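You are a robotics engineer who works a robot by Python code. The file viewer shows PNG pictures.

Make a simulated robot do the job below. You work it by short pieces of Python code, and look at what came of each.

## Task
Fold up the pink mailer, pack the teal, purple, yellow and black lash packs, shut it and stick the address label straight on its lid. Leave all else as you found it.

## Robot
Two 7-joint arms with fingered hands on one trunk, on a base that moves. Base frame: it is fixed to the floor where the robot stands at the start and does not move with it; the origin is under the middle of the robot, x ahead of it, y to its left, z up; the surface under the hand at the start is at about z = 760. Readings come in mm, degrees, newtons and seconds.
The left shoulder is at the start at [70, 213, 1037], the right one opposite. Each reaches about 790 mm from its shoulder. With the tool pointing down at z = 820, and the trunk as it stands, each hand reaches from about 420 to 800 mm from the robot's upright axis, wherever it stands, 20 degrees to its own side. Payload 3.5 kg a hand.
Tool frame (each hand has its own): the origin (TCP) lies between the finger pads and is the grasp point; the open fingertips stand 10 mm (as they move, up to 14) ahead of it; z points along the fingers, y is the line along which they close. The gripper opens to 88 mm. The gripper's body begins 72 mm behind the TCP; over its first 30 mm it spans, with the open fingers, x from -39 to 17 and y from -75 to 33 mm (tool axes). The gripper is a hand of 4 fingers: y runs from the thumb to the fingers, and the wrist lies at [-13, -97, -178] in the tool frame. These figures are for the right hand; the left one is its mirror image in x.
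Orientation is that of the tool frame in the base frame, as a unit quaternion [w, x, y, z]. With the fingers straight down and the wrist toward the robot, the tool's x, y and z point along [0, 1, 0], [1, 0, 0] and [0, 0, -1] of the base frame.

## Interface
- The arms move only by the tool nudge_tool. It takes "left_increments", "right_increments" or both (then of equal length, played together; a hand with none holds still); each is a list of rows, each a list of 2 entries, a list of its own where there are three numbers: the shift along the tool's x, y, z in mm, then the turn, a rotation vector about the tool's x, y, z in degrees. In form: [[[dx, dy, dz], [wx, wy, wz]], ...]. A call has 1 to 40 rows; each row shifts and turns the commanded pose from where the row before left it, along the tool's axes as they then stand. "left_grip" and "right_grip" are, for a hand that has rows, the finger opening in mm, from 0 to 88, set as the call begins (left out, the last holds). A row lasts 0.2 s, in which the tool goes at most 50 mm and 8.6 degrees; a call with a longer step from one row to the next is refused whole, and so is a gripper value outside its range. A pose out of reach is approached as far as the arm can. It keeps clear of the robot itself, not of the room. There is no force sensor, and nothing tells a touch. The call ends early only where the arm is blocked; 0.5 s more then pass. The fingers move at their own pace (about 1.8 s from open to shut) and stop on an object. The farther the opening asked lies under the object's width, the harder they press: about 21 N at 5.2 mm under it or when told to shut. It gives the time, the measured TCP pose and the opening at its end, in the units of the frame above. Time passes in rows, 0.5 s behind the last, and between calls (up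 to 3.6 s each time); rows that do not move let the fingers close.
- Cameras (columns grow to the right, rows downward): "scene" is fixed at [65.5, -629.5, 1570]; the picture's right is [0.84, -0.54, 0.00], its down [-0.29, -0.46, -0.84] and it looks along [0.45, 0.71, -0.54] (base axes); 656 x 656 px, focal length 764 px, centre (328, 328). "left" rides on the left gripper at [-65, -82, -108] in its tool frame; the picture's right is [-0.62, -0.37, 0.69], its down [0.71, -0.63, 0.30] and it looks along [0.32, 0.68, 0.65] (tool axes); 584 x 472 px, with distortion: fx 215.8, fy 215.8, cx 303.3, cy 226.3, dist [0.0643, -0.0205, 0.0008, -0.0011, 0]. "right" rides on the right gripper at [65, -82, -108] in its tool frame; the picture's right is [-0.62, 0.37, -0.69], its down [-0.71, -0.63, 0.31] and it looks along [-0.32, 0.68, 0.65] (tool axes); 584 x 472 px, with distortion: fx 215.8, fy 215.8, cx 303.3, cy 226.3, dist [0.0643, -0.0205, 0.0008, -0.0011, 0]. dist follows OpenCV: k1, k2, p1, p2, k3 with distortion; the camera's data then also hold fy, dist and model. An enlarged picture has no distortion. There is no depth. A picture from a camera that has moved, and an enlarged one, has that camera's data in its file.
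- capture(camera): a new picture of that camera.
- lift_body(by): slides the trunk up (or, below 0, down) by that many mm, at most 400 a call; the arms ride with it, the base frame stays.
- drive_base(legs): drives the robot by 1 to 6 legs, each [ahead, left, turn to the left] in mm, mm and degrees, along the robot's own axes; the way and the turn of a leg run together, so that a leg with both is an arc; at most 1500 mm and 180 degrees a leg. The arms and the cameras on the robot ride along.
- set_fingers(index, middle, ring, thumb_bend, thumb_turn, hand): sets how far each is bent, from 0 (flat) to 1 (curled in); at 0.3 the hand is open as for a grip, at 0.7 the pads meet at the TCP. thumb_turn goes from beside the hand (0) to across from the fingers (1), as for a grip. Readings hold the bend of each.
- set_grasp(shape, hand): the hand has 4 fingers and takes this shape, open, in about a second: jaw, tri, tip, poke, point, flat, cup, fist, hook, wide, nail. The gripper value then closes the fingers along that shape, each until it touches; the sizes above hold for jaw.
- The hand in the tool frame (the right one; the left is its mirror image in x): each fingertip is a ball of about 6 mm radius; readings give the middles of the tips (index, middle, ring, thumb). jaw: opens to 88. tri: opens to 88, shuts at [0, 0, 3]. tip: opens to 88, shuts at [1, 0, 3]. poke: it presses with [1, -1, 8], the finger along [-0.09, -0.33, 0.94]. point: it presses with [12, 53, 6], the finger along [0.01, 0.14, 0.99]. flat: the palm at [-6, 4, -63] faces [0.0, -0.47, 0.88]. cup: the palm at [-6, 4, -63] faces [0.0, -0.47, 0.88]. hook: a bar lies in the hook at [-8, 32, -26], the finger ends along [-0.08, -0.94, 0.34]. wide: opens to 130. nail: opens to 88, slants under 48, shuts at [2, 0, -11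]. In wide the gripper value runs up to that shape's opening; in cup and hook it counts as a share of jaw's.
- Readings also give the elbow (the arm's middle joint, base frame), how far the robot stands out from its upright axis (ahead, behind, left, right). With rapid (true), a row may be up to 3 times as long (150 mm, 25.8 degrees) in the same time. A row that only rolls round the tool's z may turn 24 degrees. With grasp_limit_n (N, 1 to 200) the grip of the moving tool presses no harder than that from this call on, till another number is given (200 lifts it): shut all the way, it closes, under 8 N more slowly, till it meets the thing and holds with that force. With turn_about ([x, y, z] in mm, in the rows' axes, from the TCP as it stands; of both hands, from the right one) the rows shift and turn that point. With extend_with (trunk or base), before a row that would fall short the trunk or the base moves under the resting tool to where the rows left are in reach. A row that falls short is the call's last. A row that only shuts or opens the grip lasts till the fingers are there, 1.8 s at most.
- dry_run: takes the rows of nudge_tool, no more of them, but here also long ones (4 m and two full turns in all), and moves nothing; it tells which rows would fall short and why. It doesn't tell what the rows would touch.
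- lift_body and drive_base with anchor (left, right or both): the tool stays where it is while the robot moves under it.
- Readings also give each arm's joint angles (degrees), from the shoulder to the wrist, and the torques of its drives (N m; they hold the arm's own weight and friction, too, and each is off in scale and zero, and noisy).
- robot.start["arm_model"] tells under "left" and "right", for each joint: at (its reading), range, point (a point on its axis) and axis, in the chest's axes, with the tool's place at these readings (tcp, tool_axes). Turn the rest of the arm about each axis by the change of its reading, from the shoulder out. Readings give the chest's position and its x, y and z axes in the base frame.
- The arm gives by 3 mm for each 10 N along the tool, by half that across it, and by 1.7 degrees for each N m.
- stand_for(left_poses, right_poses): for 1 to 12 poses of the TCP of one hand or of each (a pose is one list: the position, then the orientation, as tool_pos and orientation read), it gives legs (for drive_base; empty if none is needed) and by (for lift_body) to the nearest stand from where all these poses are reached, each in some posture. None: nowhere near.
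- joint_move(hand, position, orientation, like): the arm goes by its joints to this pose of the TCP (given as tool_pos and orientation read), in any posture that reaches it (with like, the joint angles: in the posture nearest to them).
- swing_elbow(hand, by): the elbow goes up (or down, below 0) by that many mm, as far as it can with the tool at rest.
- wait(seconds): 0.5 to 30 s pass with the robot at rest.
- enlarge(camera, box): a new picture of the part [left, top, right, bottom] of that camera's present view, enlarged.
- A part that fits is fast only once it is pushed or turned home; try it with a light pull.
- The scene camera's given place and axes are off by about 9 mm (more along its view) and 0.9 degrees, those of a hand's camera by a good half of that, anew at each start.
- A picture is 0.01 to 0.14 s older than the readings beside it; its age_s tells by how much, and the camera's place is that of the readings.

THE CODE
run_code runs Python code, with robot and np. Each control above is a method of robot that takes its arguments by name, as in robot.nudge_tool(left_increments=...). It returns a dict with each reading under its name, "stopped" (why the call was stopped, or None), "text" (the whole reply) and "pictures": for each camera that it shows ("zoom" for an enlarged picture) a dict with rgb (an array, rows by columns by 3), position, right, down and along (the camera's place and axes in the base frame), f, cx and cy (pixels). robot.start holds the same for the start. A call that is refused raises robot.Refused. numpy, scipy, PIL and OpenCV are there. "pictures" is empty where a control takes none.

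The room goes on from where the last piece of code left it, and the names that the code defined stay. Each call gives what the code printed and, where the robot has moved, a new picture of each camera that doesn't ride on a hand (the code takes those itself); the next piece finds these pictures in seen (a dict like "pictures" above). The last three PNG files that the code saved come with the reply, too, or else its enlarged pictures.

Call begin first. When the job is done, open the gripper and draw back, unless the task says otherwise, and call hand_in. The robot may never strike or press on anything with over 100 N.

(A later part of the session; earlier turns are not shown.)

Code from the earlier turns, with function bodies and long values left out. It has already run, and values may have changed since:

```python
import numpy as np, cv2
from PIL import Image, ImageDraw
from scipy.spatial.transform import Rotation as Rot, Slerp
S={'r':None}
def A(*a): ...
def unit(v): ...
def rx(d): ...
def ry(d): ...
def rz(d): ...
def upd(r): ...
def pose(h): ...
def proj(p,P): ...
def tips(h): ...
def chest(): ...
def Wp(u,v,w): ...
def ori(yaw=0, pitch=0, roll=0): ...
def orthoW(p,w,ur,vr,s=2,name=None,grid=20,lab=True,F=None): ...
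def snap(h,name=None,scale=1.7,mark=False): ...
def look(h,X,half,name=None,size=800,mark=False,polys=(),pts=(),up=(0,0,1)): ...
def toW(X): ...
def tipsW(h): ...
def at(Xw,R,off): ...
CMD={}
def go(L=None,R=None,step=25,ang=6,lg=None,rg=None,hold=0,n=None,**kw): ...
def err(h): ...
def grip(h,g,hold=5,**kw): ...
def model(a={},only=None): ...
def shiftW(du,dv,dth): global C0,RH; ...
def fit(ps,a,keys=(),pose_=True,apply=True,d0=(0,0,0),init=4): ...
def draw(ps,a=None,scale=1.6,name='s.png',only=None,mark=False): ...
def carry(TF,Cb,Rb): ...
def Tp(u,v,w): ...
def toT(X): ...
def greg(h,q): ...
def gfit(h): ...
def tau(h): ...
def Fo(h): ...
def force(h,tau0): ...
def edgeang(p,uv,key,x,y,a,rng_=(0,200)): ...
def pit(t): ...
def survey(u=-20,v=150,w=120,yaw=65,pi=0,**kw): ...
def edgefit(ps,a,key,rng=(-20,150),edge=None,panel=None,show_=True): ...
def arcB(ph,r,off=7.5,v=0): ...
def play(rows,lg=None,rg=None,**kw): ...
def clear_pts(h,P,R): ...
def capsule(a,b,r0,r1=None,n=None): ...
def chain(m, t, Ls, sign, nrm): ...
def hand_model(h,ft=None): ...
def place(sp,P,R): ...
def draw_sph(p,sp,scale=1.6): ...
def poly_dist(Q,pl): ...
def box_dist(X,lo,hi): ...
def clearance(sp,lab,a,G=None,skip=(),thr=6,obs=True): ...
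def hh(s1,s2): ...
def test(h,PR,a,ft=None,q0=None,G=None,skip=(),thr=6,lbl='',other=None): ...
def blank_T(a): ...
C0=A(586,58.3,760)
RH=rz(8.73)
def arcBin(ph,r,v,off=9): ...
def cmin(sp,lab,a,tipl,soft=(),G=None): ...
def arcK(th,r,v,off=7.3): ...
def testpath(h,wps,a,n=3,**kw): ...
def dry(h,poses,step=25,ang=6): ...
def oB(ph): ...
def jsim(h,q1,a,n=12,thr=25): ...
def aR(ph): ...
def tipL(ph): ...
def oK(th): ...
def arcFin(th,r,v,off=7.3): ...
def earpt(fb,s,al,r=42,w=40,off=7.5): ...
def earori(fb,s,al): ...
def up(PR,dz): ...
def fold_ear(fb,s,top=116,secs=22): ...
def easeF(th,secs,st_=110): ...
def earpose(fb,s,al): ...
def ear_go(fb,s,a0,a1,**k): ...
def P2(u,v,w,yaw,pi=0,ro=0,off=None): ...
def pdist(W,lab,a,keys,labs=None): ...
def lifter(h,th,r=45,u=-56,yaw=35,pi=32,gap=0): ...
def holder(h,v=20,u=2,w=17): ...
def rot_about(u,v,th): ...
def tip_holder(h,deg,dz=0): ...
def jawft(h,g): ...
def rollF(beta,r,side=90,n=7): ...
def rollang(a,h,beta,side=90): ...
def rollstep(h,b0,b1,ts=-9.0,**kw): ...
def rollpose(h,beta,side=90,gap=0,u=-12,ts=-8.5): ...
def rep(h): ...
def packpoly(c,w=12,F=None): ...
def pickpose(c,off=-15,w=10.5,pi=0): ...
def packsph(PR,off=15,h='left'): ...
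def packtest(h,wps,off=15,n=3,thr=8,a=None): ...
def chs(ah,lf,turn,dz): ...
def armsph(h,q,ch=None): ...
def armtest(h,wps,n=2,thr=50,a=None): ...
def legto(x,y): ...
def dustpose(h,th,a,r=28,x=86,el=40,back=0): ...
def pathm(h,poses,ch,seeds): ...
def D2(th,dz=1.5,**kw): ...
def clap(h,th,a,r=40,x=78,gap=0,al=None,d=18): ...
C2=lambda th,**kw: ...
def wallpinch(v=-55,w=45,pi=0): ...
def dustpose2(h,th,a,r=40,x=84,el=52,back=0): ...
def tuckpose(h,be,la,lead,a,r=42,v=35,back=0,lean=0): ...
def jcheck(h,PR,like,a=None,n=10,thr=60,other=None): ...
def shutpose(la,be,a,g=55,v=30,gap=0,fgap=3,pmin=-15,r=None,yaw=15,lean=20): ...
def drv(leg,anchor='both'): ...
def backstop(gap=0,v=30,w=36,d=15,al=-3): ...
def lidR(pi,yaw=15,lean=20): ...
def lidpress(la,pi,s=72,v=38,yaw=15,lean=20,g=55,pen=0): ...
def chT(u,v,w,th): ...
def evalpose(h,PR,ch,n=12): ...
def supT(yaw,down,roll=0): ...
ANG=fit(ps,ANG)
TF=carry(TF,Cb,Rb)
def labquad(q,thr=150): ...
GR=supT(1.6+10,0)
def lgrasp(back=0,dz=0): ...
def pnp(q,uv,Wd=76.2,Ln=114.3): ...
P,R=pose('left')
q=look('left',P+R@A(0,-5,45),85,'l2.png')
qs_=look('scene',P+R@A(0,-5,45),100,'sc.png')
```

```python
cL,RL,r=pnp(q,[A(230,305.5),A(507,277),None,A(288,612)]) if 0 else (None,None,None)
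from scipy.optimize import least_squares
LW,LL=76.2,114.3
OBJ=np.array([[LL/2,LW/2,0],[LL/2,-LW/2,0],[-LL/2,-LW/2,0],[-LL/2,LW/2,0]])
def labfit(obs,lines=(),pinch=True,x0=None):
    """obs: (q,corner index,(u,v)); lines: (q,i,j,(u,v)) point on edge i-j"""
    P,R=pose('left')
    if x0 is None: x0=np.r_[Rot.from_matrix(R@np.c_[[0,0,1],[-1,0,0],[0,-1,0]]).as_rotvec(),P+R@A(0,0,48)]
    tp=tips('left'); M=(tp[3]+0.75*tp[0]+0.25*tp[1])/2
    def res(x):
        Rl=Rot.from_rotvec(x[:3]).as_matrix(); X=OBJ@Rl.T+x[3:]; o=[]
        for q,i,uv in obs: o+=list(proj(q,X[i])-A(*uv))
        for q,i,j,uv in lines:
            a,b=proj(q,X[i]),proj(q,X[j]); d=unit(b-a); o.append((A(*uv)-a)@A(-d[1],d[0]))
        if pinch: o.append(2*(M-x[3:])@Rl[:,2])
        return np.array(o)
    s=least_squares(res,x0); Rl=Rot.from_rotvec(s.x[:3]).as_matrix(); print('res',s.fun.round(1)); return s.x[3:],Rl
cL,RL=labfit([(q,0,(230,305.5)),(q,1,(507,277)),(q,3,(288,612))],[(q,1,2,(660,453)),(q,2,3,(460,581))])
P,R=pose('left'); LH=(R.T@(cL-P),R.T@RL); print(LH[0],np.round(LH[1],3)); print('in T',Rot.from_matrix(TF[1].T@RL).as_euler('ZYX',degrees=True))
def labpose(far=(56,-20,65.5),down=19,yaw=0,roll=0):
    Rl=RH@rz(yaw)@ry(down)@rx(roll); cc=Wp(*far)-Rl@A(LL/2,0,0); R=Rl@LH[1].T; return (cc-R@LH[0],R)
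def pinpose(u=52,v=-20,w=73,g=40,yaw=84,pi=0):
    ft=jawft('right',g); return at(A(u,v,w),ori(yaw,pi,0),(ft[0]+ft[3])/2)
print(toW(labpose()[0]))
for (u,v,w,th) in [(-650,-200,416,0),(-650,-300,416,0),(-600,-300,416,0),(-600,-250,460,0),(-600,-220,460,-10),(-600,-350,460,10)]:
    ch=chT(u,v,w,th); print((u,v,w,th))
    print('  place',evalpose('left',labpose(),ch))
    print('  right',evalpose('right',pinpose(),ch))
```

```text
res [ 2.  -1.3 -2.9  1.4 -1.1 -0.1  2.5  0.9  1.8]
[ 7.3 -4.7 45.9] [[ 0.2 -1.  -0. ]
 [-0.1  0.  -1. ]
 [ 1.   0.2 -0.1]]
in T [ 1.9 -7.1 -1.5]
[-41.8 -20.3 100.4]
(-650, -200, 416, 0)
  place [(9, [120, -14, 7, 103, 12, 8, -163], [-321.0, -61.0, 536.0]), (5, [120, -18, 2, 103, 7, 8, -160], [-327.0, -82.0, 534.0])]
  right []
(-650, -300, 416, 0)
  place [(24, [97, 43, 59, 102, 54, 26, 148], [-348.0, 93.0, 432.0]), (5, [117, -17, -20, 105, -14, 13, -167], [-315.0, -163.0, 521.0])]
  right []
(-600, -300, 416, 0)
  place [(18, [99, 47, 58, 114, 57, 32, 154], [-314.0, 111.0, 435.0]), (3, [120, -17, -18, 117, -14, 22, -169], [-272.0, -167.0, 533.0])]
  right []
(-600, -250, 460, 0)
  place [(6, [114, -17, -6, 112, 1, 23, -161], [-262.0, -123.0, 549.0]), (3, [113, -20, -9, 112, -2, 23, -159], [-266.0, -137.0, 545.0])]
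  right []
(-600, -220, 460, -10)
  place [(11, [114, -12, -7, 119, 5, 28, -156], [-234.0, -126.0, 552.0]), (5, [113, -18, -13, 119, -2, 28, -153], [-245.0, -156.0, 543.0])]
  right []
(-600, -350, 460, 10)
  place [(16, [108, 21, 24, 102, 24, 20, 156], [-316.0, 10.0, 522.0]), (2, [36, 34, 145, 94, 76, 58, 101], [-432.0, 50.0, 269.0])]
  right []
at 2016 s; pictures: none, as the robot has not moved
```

```python
def pinpose(u=52,v=-20,w=73,g=40,yaw=84,lean=25,pi=0):
    ft=jawft('right',g); R=ori(yaw,pi,0)@Rot.from_rotvec([0,np.radians(lean),0]).as_matrix(); return at(A(u,v,w),R,(ft[0]+ft[3])/2)
for ln in (25,-25): print(ln,(RH.T@pinpose(lean=ln)[1]).round(2)[:,2])
sL=[[80,60,65,95,30,25,125],[97,43,59,102,54,26,148]]; sR=[[80,37,76,74,22,-4,-97],[98,23,67,112,31,22,-33]]
for u in (-640,-570):
  for v,th in [(-300,0),(-380,0),(-450,0),(-300,15),(-380,15),(-450,15),(-450,30),(-380,30)]:
    ch=chT(u,v,440,th)
    l=pathm('left',[labpose()],ch,sL); r=[pathm('right',[pinpose(lean=ln)],ch,sR) for ln in (-25,-40)]
    print((u,v,th),round(l[0]),l[1],[(round(x[0]),x[1]) for x in r])
```

```text
25 [-0.4  0.  -0.9]
-25 [ 0.4 -0.  -0.9]
(-640, -300, 0) 27 [[87, 46, 70, 101, 57, 32, 143]] [(-68, [[68, -21, 85, 28, 20, 7, -139]]), (-52, [[60, -21, 101, 31, 11, 18, -170]])]
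(-640, -380, 0) 40 [[96, 54, 55, 100, 44, 24, 132]] [(-121, [[68, -21, 79, 34, 14, 9, -133]]), (-108, [[58, -21, 99, 37, 7, 19, -170]])]
(-640, -450, 0) 45 [[97, 62, 53, 94, 39, 18, 120]] [(-169, [[68, -21, 76, 39, 8, 12, -129]]), (-161, [[57, -21, 98, 38, 5, 17, -170]])]
(-640, -300, 15) 31 [[91, 20, 62, 86, 50, 22, 141]] [(-10, [[75, -21, 25, 12, 8, -20, -76]]), (5, [[73, -18, 63, 20, 18, 8, -120]])]
(-640, -380, 15) 40 [[92, 30, 60, 84, 44, 17, 130]] [(-105, [[76, -21, 18, 20, 5, -16, -63]]), (-45, [[63, -21, 108, 19, 9, 19, -170]])]
(-640, -450, 15) 45 [[92, 37, 57, 79, 39, 11, 120]] [(-103, [[67, -21, 101, 19, 17, 13, -149]]), (-94, [[61, -21, 107, 24, 6, 19, -170]])]
(-640, -450, 30) 35 [[85, 12, 68, 55, 44, 5, 109]] [(-53, [[83, -20, -4, 24, -1, -14, -36]]), (-47, [[68, -20, 114, 4, 8, 21, -170]])]
(-640, -380, 30) 31 [[85, 8, 70, 62, 48, 13, 116]] [(-6, [[73, -15, 2, 6, 0, -24, -47]]), (12, [[73, -11, 64, 19, 21, 11, -115]])]
(-570, -300, 0) 19 [[87, 52, 68, 118, 61, 40, 153]] [(-34, [[66, -21, 94, 33, 28, 16, -144]]), (-17, [[56, -21, 101, 40, 11, 30, -170]])]
(-570, -380, 0) 29 [[89, 67, 65, 115, 49, 35, 131]] [(-92, [[65, -21, 83, 40, 18, 16, -135]]), (-76, [[54, -21, 98, 44, 7, 26, -170]])]
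(-570, -450, 0) 35 [[90, 76, 63, 109, 43, 27, 116]] [(-149, [[64, -21, 80, 42, 13, 16, -133]]), (-133, [[53, -21, 96, 48, 3, 24, -170]])]
(-570, -300, 15) 24 [[85, 31, 72, 104, 60, 35, 145]] [(16, [[79, -7, 69, 48, 28, 12, -107]]), (17, [[78, -6, 66, 57, 22, 31, -114]])]
(-570, -380, 15) 38 [[94, 40, 58, 103, 45, 27, 134]] [(-21, [[60, -21, 123, 25, 20, 28, -170]]), (-12, [[58, -21, 108, 29, 8, 32, -170]])]
(-570, -450, 15) 45 [[95, 48, 55, 98, 39, 20, 122]] [(-71, [[57, -21, 120, 30, 14, 26, -170]]), (-65, [[57, -21, 106, 33, 5, 28, -170]])]
(-570, -450, 30) 44 [[92, 25, 60, 82, 40, 13, 119]] [(-41, [[74, -21, 23, 8, 19, -19, -64]]), (-7, [[63, -21, 115, 13, 5, 29, -170]])]
(-570, -380, 30) 39 [[92, 18, 61, 88, 45, 19, 129]] [(23, [[80, 0, 70, 47, 30, 15, -101]]), (22, [[78, -1, 67, 53, 26, 33, -107]])]
at 2016 s; pictures: none, as the robot has not moved
```

```python
for u,v,w,th in [(-570,-340,416,25),(-570,-340,440,25),(-590,-330,416,25),(-560,-350,416,28)]:
    ch=chT(u,v,w,th)
    l=pathm('left',[labpose(),up(labpose(),60)],ch,sL); r=pathm('right',[pinpose(lean=-25),up(pinpose(lean=-25),60)],ch,sR)
    print((u,v,w,th),round(l[0]),l[1],round(r[0]),r[1])
ftL=np.array(S['r']['left_fingertips']); spL,labL=hand_model('left',ftL); WL=place(spL,*labpose())
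spR,labR=hand_model('right',jawft('right',40))
for ln in (-10,-25,-35):
    WR=place(spR,*pinpose(lean=ln)); print(ln,'hh',round(hh(WR,WL)),clearance(WR,labR,ANG,thr=25))
print(clearance(WL,labL,ANG,thr=25))
```

```text
(-570, -340, 416, 25) 25 [[95, 21, 63, 97, 52, 23, 140], [102, 23, 67, 101, 59, 18, 144]] 26 [[83, 3, 71, 57, 32, 17, -101], [90, 5, 75, 63, 39, 17, -97]]
(-570, -340, 440, 25) 28 [[92, 20, 62, 95, 49, 25, 138], [99, 22, 65, 100, 56, 20, 142]] 24 [[80, 1, 70, 53, 29, 17, -103], [87, 4, 73, 61, 37, 17, -99]]
(-590, -330, 416, 25) 25 [[94, 17, 64, 92, 52, 21, 139], [101, 19, 68, 96, 59, 16, 143]] 27 [[83, 4, 70, 54, 31, 14, -103], [90, 6, 74, 60, 38, 14, -99]]
(-560, -350, 416, 28) 26 [[95, 20, 63, 96, 51, 22, 138], [102, 21, 67, 101, 58, 17, 142]] 29 [[84, 6, 71, 62, 33, 20, -98], [90, 8, 75, 67, 41, 20, -95]]
-10 hh 41 {'t0/lid': 2, 't3/lid': 2, 't1/back': 4, 't1/lid': 4, 't0/back': 11, 't3/back': 11, 'f1/back': 12, 'f1/lid': 12, 't2/back': 13, 'f0/lid': 13, 't2/lid': 13, 'f3/lid': 15, 'f0/back': 19, 'f2/back': 21, 'f2/lid': 21, 'f3/back': 22}
-25 hh 21 {'t0/lid': 1, 't3/lid': 3, 't1/back': 7, 't1/lid': 7, 't0/back': 10, 't3/back': 11, 'f0/lid': 11, 'f1/back': 14, 'f1/lid': 14, 'f3/lid': 15, 't2/back': 17, 't2/lid': 17, 'f0/back': 19, 'f3/back': 24, 'f2/back': 25, 'f2/lid': 25}
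-35 hh 14 {'t0/lid': 1, 't3/lid': 3, 't1/lid': 8, 't1/back': 9, 't0/back': 10, 'f0/lid': 10, 't3/back': 12, 'f3/lid': 14, 'f1/lid': 15, 'f1/back': 16, 't2/back': 19, 't2/lid': 19, 'f0/back': 20}
{'f1/front': 12, 'f2/front': 15, 't1/front': 16, 'f1/lid': 16, 'f1/tuck': 16, 't2/front': 17, 't1/lid': 17, 't1/tuck': 18, 'f0/front': 19, 'f2/lid': 19, 't2/lid': 19, 'f2/tuck': 19, 't0/front': 20, 't2/tuck': 20, 'f0/lid': 23, 't0/lid': 23, 'f0/tuck': 23, 't0/tuck': 23}
at 2016 s; pictures: none, as the robot has not moved
```

```python
go(L=(Tp(-150,470,190),GR),step=12)
c,Cm=chest(); d=Cm.T@(Tp(-655,-345,416)-c); print(d)
drv([float(d[0]),float(d[1]),0],anchor=None)
drv([0,0,28],anchor=None)
p=snap('left','l.png',1.3)
print(toT(pose('left')[0]),toT(pose('right')[0]),S['r']['left_grip_width'])
```

```text
[   0.8 -341.2   -0.3]
None [92.0, -377.5, 9.9] [-658. -342.  416.] elbows [-576.  167.  415.] [-417. -790.  464.]
None [96.1, -383.6, 37.3] [-657. -341.  416.] elbows [-822.  150.  411.] [-234. -627.  465.]
[-428.1  313.4  190.4] [-183.5 -235.1  200.8] 3.7
at 2022 s; pictures: scene, l.png
```

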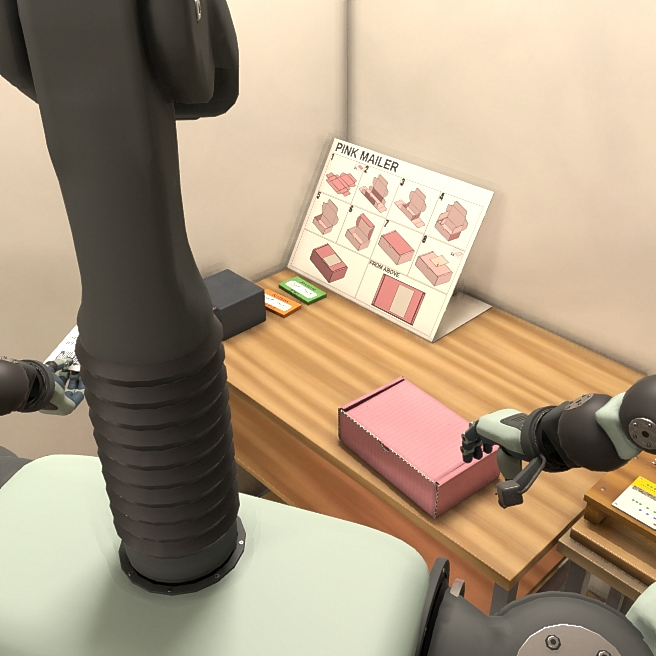

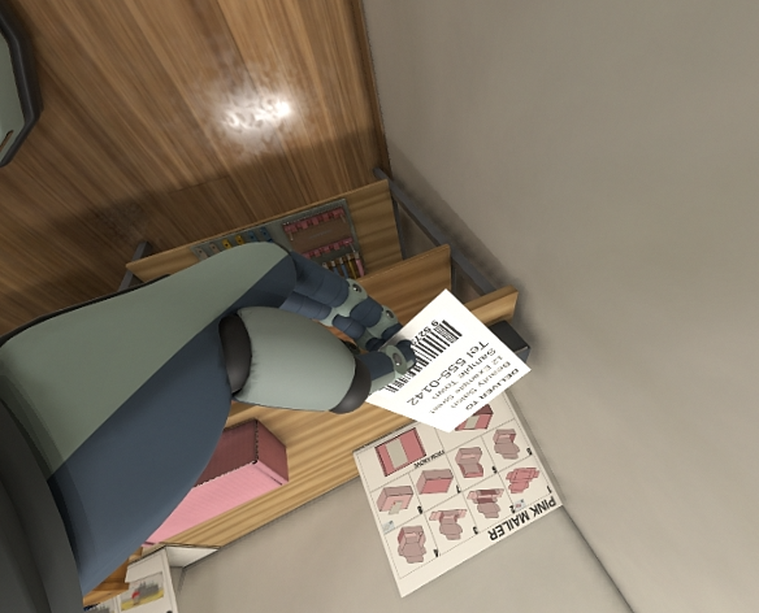

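```python
c,Cm=chest(); d=Cm.T@(Tp(-565,-345,416)-c); print(d)
drv([float(d[0]),float(d[1]),0],anchor=None)
ps=[snap('right')]
Cb,Rb=C0.copy(),RH.copy(); ANG=fit(ps,ANG); TF=carry(TF,Cb,Rb)
draw([ps[0],ps[0]],ANG,1.3,'s.png',('lid','front','side'),False)
LHov=labpose(far=(30,-20,130),down=12)
RHov=pinpose(u=40,v=-130,w=150,lean=-15)
armtest('left',[LHov],n=5); armtest('right',[RHov],n=4)
```

```text
[ 79.3 -46.2   0.3]
None [187.7, -368.0, 37.4] [-567. -344.  416.] elbows [-732.  143.  412.] [-146. -630.  465.]
fit 1649 -> 1545 d [ 0.5 -2.6 -0.4] {}
C0 [640.7  38.9 760. ] heading 4.67
0.2 e0 m23 [62, 86, 100, 121, 29, 37, 107] {} {}
0.4 e0 m20 [65, 75, 102, 124, 43, 42, 114] {} {}
0.6 e0 m21 [69, 60, 103, 123, 59, 44, 124] {} {}
0.8 e0 m15 [72, 45, 102, 118, 69, 44, 130] {} {}
1.0 e0 m10 [74, 31, 101, 108, 74, 41, 131] {} {}
0.2 e0 m27 [108, 50, 63, 117, 32, 13, -76] {} {}
0.5 e0 m33 [107, 43, 63, 111, 32, 13, -78] {} {}
0.8 e0 m41 [105, 36, 62, 103, 33, 13, -80] {} {}
1.0 e0 m49 [104, 30, 61, 95, 34, 12, -82] {} {}
at 2023 s; pictures: scene, s.png
```

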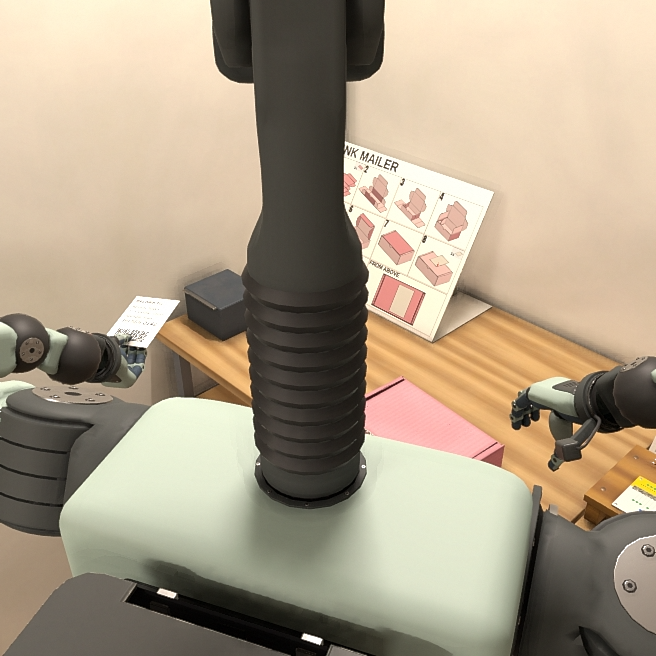

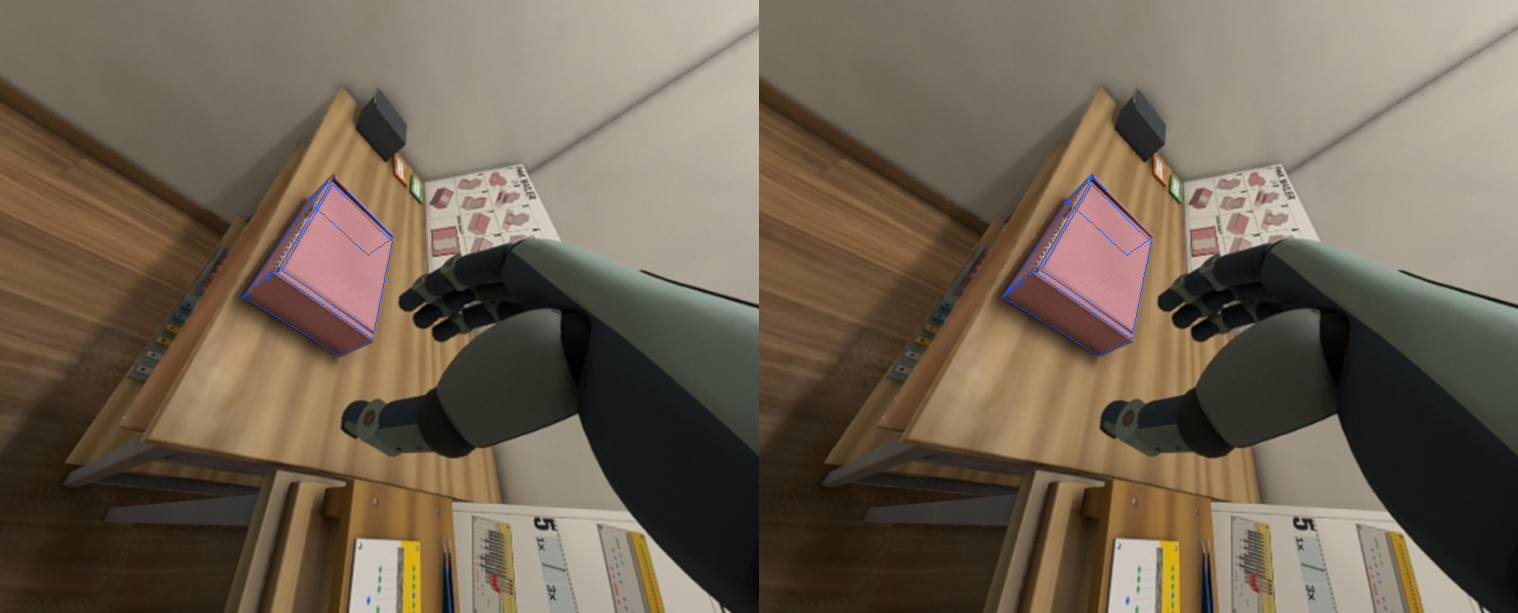

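```python
dry('left',[LHov])
P0,R0_=CMD['left']; sl=Slerp([0,1],Rot.from_matrix([R0_,LHov[1]]))
mid=((P0+LHov[0])/2+A(0,0,10),sl(0.5).as_matrix())
go(L=mid,R=RHov,rg=40,step=18,ang=4); print(np.round(S['r']['left_joint angles']))
go(L=LHov,step=14,ang=3,hold=2); print(np.round(S['r']['left_joint angles']),np.round(S['r']['right_joint angles']))
def labnow():
    P,R=pose('left'); return P+R@LH[0],R@LH[1]
def labpoly():
    c_,R_=labnow(); X=OBJ@R_.T+c_; return [list(X)+[X[0]]]
ps=[snap('left'),snap('right')]
q=look('left',labnow()[0],110,'l2.png',polys=labpoly()+model(ANG,('lid','front')))
q2=look('right',labnow()[0],110,'r2.png',polys=labpoly()+model(ANG,('lid','front')))
draw(ps,ANG,1.5,'s.png',('lid','front','side'),False)
```

```text
every row is in reach
[ 72.  68. 101. 125.  55.  42. 123.]
[ 78.  32.  96. 109.  71.  39. 132.] [104.  31.  61.  97.  34.  12. -82.]
at 2031 s; pictures: scene, l2.png, r2.png, s.png
```

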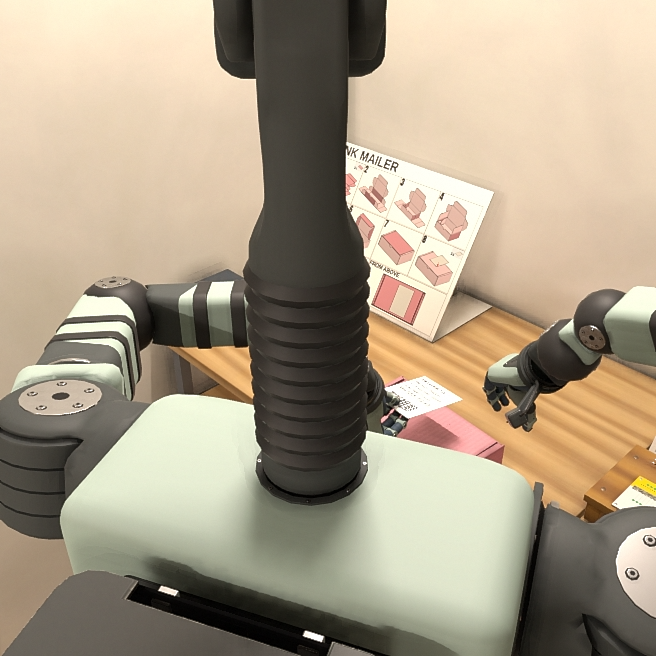

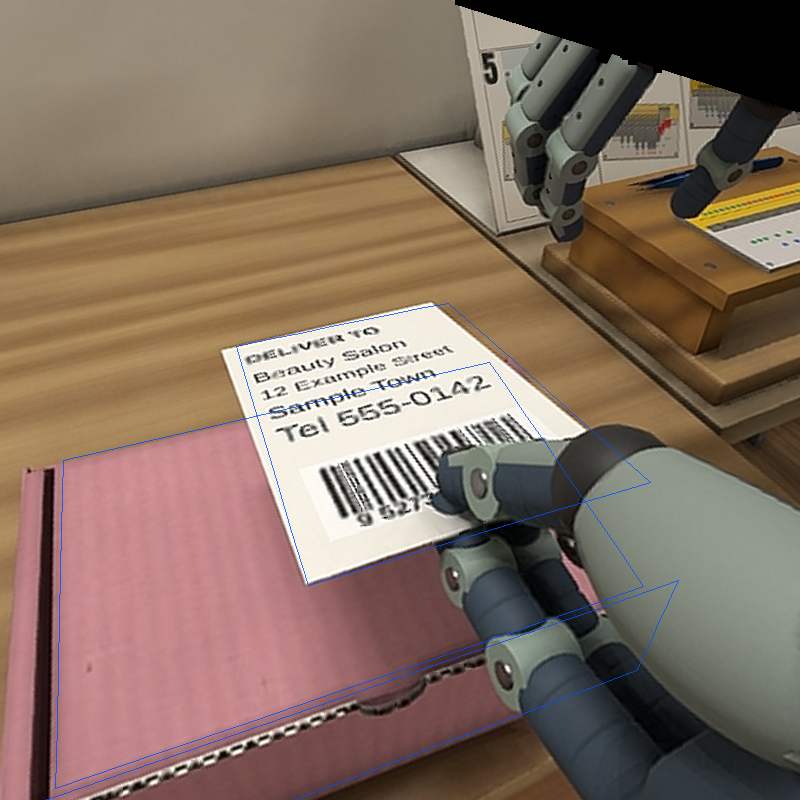

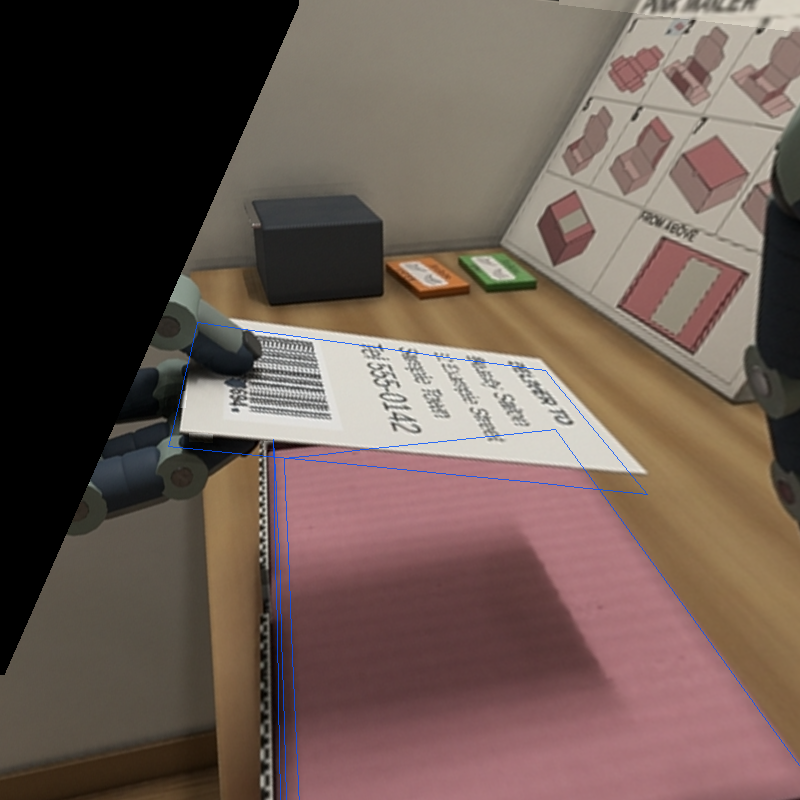

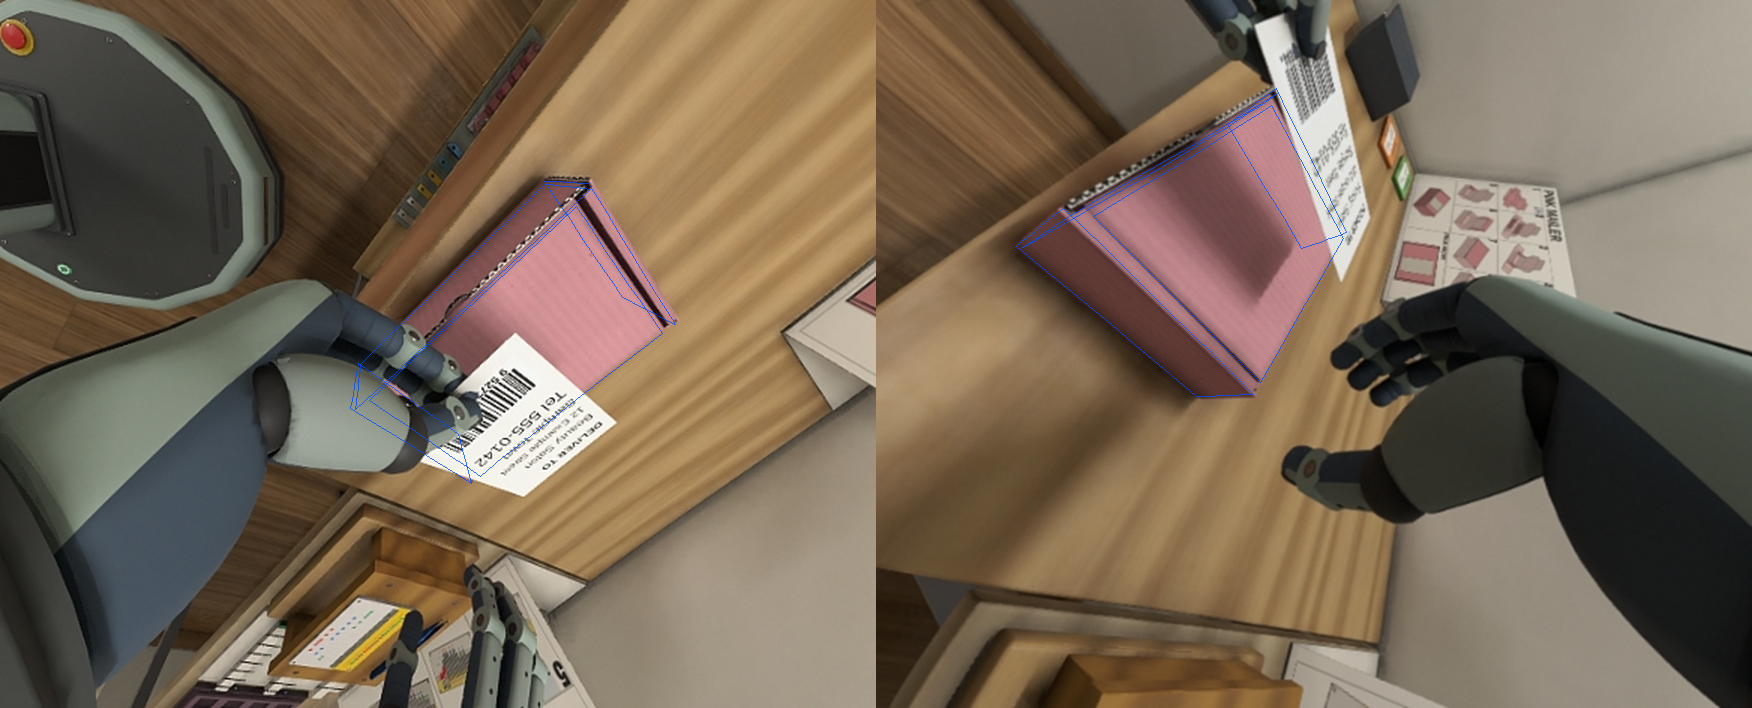

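```python
from scipy.ndimage import map_coordinates,gaussian_filter
def labedges(qs,c_,R_,rng=(25,10,5),flat=None,verbose=True):
    x=np.r_[Rot.from_matrix(R_).as_rotvec(),c_]
    for rr in rng:
        X=OBJ@Rot.from_rotvec(x[:3]).as_matrix().T+x[3:]; obs=[]
        for k,q in enumerate(qs):
            im=np.asarray(q['rgb']).astype(float); g=gaussian_filter(im[...,1]*0.5+im[...,2]*0.5,1.0); cen=proj(q,x[3:]); H,W=g.shape
            inner=map_coordinates(g,proj(q,x[3:]+0.8*(X-x[3:]))[:,::-1].T,order=1,mode='nearest'); wh=np.sort(inner)[-2]
            for i in range(4):
                j=(i+1)%4; a,b=proj(q,X[i]),proj(q,X[j]); d=unit(b-a); n=A(-d[1],d[0]); n=n*np.sign((a-cen)@n)
                for t in np.linspace(0.06,0.94,23):
                    p0=a+t*(b-a); s=np.arange(-rr-4,rr+4.1,0.5); P=p0+s[:,None]*n
                    if P.min()<2 or P[:,0].max()>W-3 or P[:,1].max()>H-3: continue
                    v=map_coordinates(g,P[:,::-1].T,order=1); ok=np.where(v>0.86*wh)[0]
                    if len(ok)<3 or ok[-1]>len(s)-9: continue
                    m=ok[-1]; gr=-np.gradient(v); lo=max(m-6,0); mm=lo+np.argmax(gr[lo:m+8])
                    if v[min(mm+8,len(s)-1)]>0.8*wh or gr[mm]<3: continue
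                    obs.append((k,i,P[mm]))
        def res(x):
            X=OBJ@Rot.from_rotvec(x[:3]).as_matrix().T+x[3:]; pr=[proj(q,X) for q in qs]; o=[]
            for k,i,p in obs:
                a,b=pr[k][i],pr[k][(i+1)%4]; d=unit(b-a); o.append((p-a)@A(-d[1],d[0]))
            return np.array(o)
        s=least_squares(res,x,loss='cauchy',f_scale=1.5); x=s.x
    R_=Rot.from_rotvec(x[:3]).as_matrix()
    if verbose: print('n',len(obs),'med',np.median(abs(s.fun)).round(2),'ypr',Rot.from_matrix(RH.T@R_).as_euler('ZYX',degrees=True).round(1),'corners',toW(OBJ@R_.T+x[3:]).round(1).tolist())
    return x[3:],R_
b=fit(ps,ANG,apply=False)
c0,R0l=labnow()
for qs in ([q],[q2],[q,q2]): cL,RL=labedges(qs,c0,R0l)
Io=[orthoW(p,64.5,(-90,90),(-130,130),s=3.4,grid=20) for p in ps]
I=Image.new('RGB',(Io[0].width*2,Io[0].height)); I.paste(Io[0],(0,0)); I.paste(Io[1],(Io[0].width,0)); I.save('o.png')
```

```text
fit 4928 -> 4480 d [-1.5  0.8  0.4] {}
n 74 med 0.02 ypr [ 2.4 12.1 -0.1] corners [[31.5, 25.3, 128.7], [34.7, -50.8, 128.8], [-76.9, -55.5, 152.9], [-80.1, 20.7, 152.7]]
n 75 med 0.04 ypr [ 2.  12.1 -0.3] corners [[30.3, 25.4, 132.0], [33.1, -50.7, 132.5], [-78.6, -54.6, 156.4], [-81.4, 21.5, 156.0]]
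n 121 med 0.39 ypr [ 2.4 12.1  1.8] corners [[29.8, 25.6, 132.1], [32.6, -50.5, 129.7], [-79.1, -55.2, 153.7], [-81.8, 20.9, 156.1]]
at 2031 s; pictures: o.png
```

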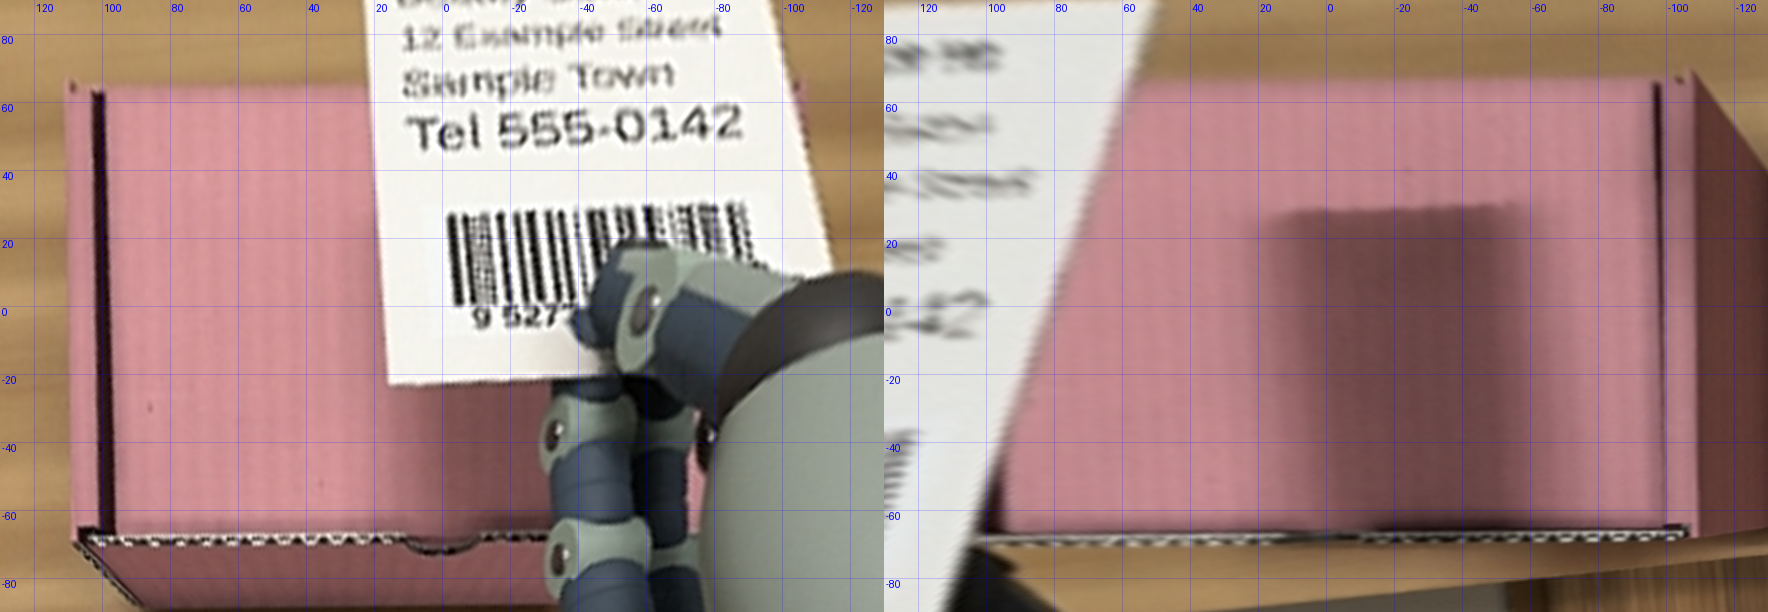

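```python
shiftW(-1,1,0.45)
cL,RL=labedges([q],*labnow()); P,R=pose('left'); LH=(R.T@(cL-P),R.T@RL); print(LH[0])
ftL=np.array(S['r']['left_fingertips']); spL,labL=hand_model('left',ftL)
for dn in (12,14,16): print(dn,clearance(place(spL,*labpose((59,-20,65),dn)),labL,ANG,thr=12))
armtest('left',[labpose((59,-20,100),15),labpose((59,-20,72),15)],n=1)
upd(robot.swing_elbow(hand='left',by=35)); print(np.round(S['r']['left_joint angles']))
go(L=[labpose((59,-20,100),15),labpose((59,-20,72),15)],R=pinpose(u=50,v=-100,w=125,lean=-15),step=8,ang=2,hold=2)
print(np.round(S['r']['left_joint angles']))
def lablook(half=100):
    c_=labnow()[0]
    q=look('left',c_,half,'l2.png',polys=labpoly()); q2=look('right',c_,half,'r2.png',polys=labpoly())
    o=[labedges([x],*labnow()) for x in (q,q2)]; return q,q2,o
q,q2,o=lablook()
```

```text
n 74 med 0.02 ypr [ 1.9 12.1 -0.1] corners [[32.7, 24.1, 128.7], [35.3, -52.1, 128.8], [-76.4, -55.9, 152.9], [-79.0, 20.3, 152.7]]
[ 5.2 -4.6 48.9]
12 {'f1/front': -2, 'f2/front': 2, 'f1/lid': 3, 't1/lid': 4, 'f1/tuck': 4, 't1/front': 6, 't1/tuck': 6, 't2/front': 7, 'f2/lid': 7, 't2/lid': 7, 'f2/tuck': 7, 'f0/front': 8, 't2/tuck': 8, 't0/front': 9, 'f0/lid': 12, 't0/lid': 12, 'f0/tuck': 12}
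14 {'f1/front': 3, 'f2/front': 6, 't1/lid': 8, 'f1/lid': 8, 'f1/tuck': 8, 't1/front': 9, 't2/front': 10, 't1/tuck': 10, 't2/lid': 11, 'f2/lid': 11, 'f2/tuck': 11, 'f0/front': 12, 't2/tuck': 12}
16 {'f1/front': 7, 'f2/front': 10, 'f1/lid': 12, 'f1/tuck': 12}
1.0 e0 m17 [76, 27, 94, 99, 67, 36, 124] {} {}
2.0 e0 m23 [73, 27, 92, 96, 61, 38, 119] {} {'f1/front': 12, 'f2/front': 15, 'f1/lid': 16, 'f1/tuck': 16, 't1/front': 17, 't1/lid': 17, 't2/front': 18, 't1/tuck': 18, 't2/lid': 20, 'f2/lid': 20, 'f2/tuck': 20}
[ 86.  31.  86. 110.  66.  35. 136.]
[ 82.  26.  82.  98.  57.  33. 126.]
n 74 med 0.06 ypr [ 0.6 15.  -0.6] corners [[60.1, 19.2, 73.9], [61.2, -57.0, 74.7], [-49.2, -58.2, 104.4], [-50.3, 18.0, 103.6]]
n 76 med 0.03 ypr [ 0.2 15.3 -1. ] corners [[59.8, 19.3, 74.7], [60.4, -56.8, 75.9], [-49.8, -57.2, 106.0], [-50.4, 19.0, 104.8]]
at 2035 s; pictures: scene, l2.png, r2.png
```

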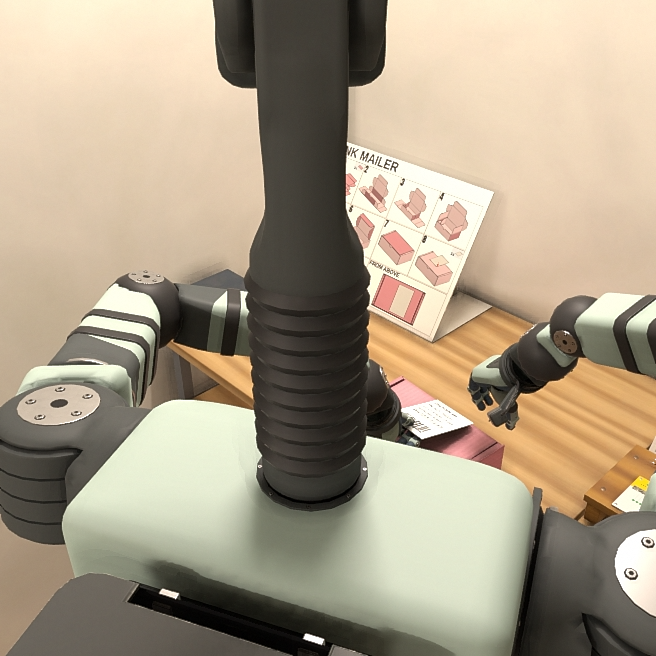

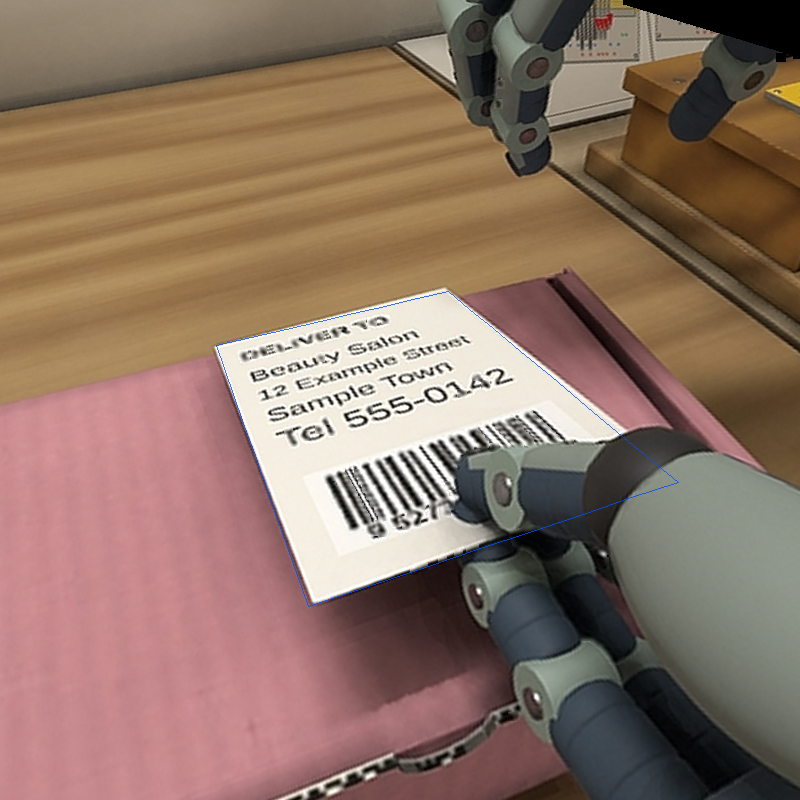

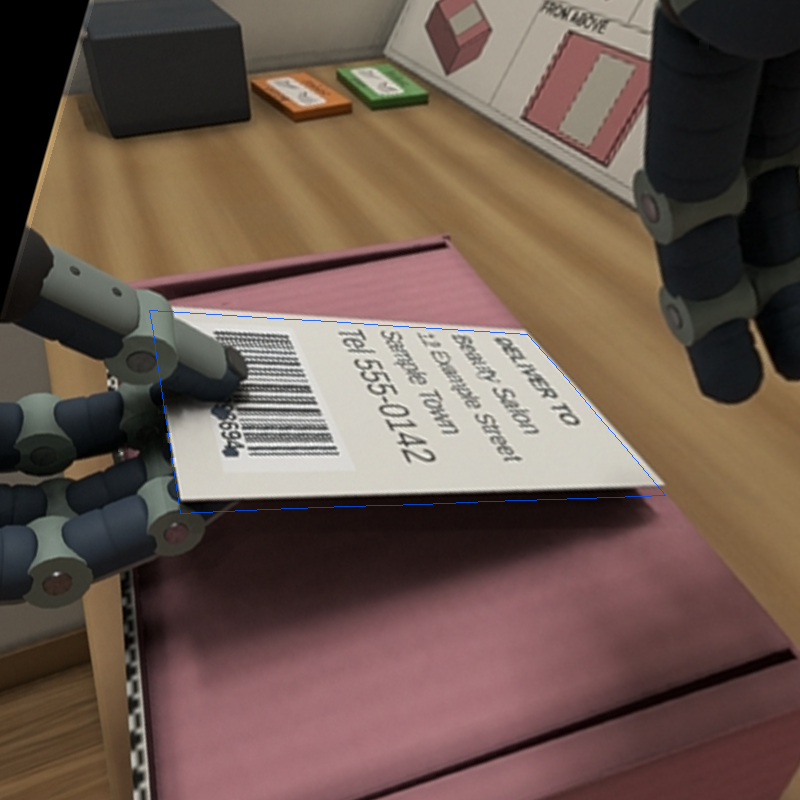

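```python
cL,RL=o[0]; P,R=pose('left'); LH=(R.T@(cL-P),R.T@RL); print(LH[0],err('left'))
go(L=labpose((58.5,-20,67),17,yaw=0.1,roll=0.1),R=pinpose(u=53,v=-30,w=100,lean=-15),step=5,ang=2,hold=2)
q,q2,o=lablook(); print(tipsW('right'),Fo('left'))
```

```text
[ 5.2 -5.4 48.9] (array([1.2, 0.7, 1.5]), array([ 0. , -0.1, -0.2]))
n 61 med 0.1 ypr [-0.  16.9 -0.1] corners [[60.9, 16.7, 66.4], [60.9, -59.5, 66.6], [-48.4, -59.4, 99.9], [-48.4, 16.8, 99.7]]
n 47 med 0.06 ypr [-0.6 16.9 -1.9] corners [[59.4, 15.8, 70.6], [59.3, -60.3, 72.9], [-50.1, -59.1, 106.2], [-49.9, 17.1, 103.9]]
[[ 53.3  -5.6  99.3]
 [ 66.4  -7.2 103. ]
 [ 79.3  -8.4 108.8]
 [ 52.8 -59.4 100.6]] [ 0.2 -0.  -0. ]
at 2038 s; pictures: scene, l2.png, r2.png
```

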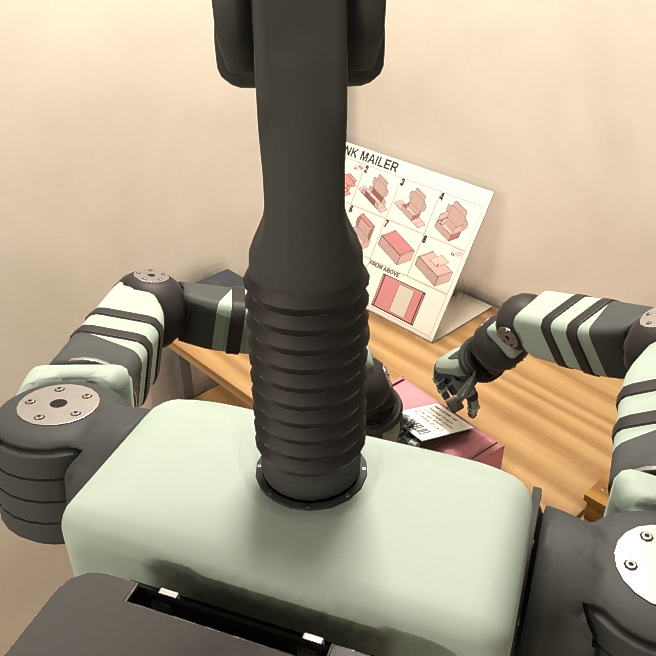

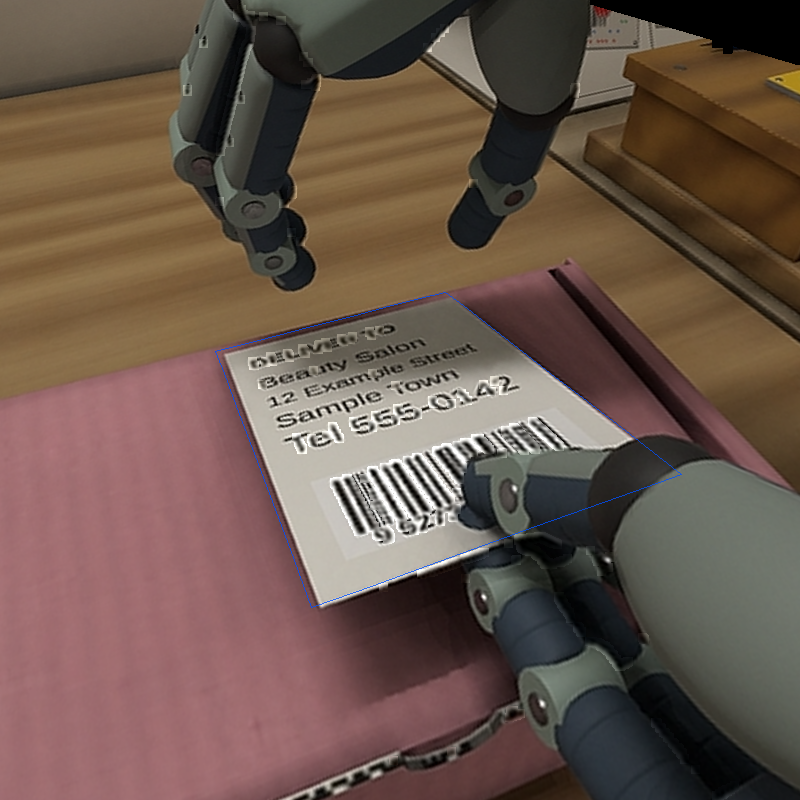

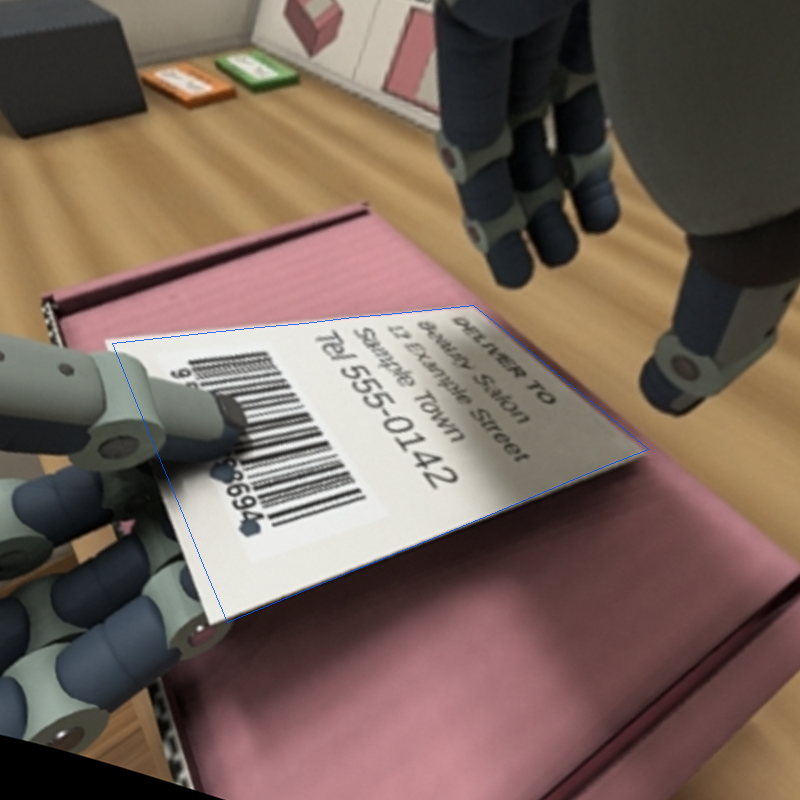

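```python
def orth2(qs,w,ur,vr,s,name='o.png',grid=10,vert=True):
    Io=[orthoW(p,w,ur,vr,s=s,grid=grid) for p in qs]
    if vert:
        I=Image.new('RGB',(Io[0].width,Io[0].height*len(Io)))
        for i,x in enumerate(Io): I.paste(x,(0,i*x.height))
    else:
        I=Image.new('RGB',(Io[0].width*len(Io),Io[0].height))
        for i,x in enumerate(Io): I.paste(x,(i*x.width,0))
    I.save(name)
za=look('left',Wp(55,-20,65),80); zb=look('right',Wp(55,-20,65),90)
orth2([za,zb],65.3,(30,80),(-115,50),8)
```

```text
at 2038 s; pictures: o.png
```

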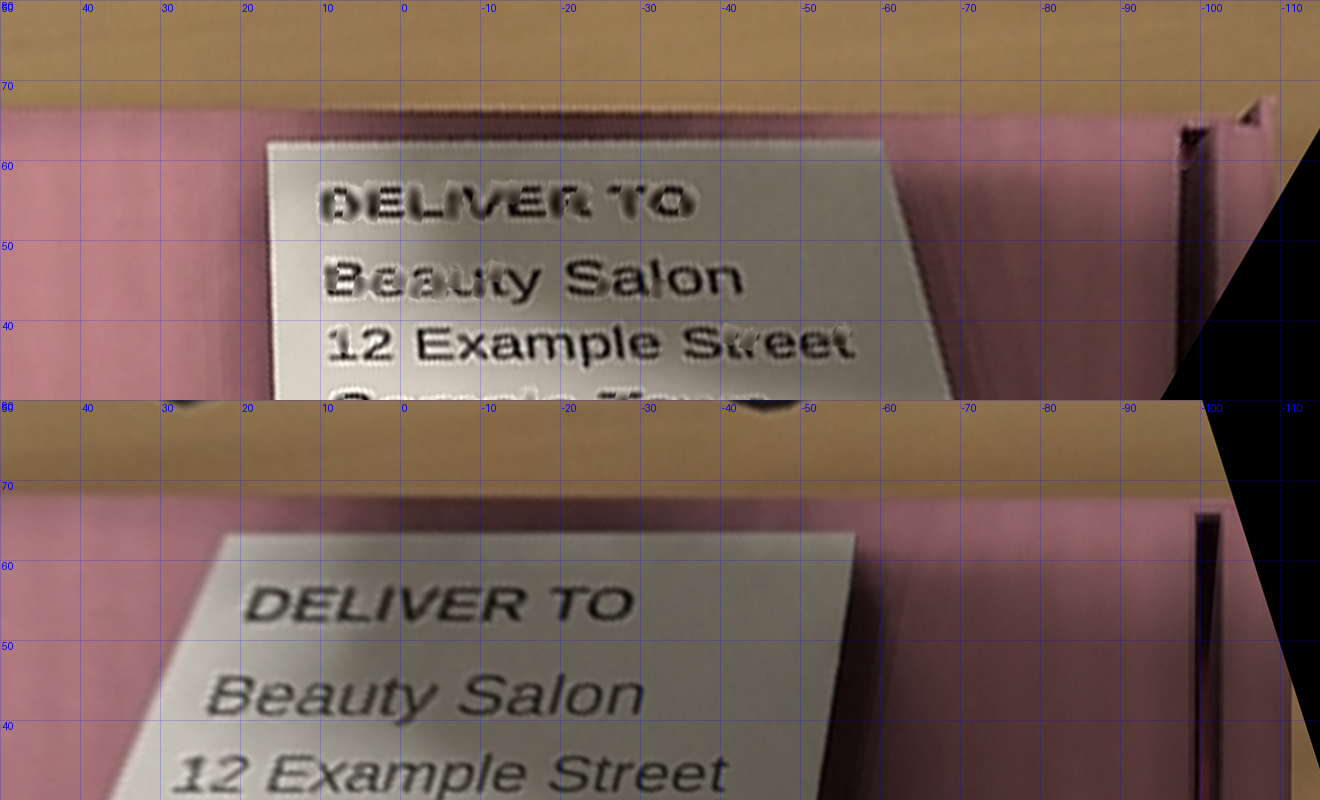

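```python
def inhand():
    q=look('left',labnow()[0],100); c_,R_=labedges([q],*labnow(),rng=(12,5),verbose=False); P,R=pose('left')
    e=Rot.from_matrix(LH[1].T@R.T@R_).as_euler('ZYX',degrees=True); X=toW(OBJ@R_.T+c_)
    print('rel',e.round(2),'ypr',Rot.from_matrix(RH.T@R_).as_euler('ZYX',degrees=True).round(1),'far',X[:2].round(1).tolist(),Fo('left')); return e
e0=inhand()
for w in (65.5,64,62.5,61):
    go(L=labpose((57.5,-20,w),17,yaw=0.0,roll=0.1),step=2,hold=1); e=inhand()
    if e[1]<e0[1]-0.35: break
print(w)
za=look('left',Wp(55,-20,65),80); zb=look('right',Wp(55,-20,65),90)
orth2([za,zb],65.3,(30,80),(-115,50),8)
q2=look('right',labnow()[0],100,'r2.png')
```

```text
rel [-0.2  0.1  0.5] ypr [ 0.1 16.8  0. ] far [[60.9, 16.9, 66.7], [61.0, -59.3, 66.7]] [ 0.2 -0.  -0. ]
rel [-0.6 -0.1 -0.1] ypr [-0.8 17.2 -0.4] far [[60.3, 16.0, 64.6], [59.4, -60.2, 65.0]] [ 0.1 -0.2 -0.8]
rel [-1.9 -0.9 -0.7] ypr [-2.2 16.4 -1.4] far [[59.1, 15.3, 67.6], [56.7, -60.8, 69.4]] [ 1.3  0.1 -1.3]
64
at 2039 s; pictures: scene, o.png, r2.png
```

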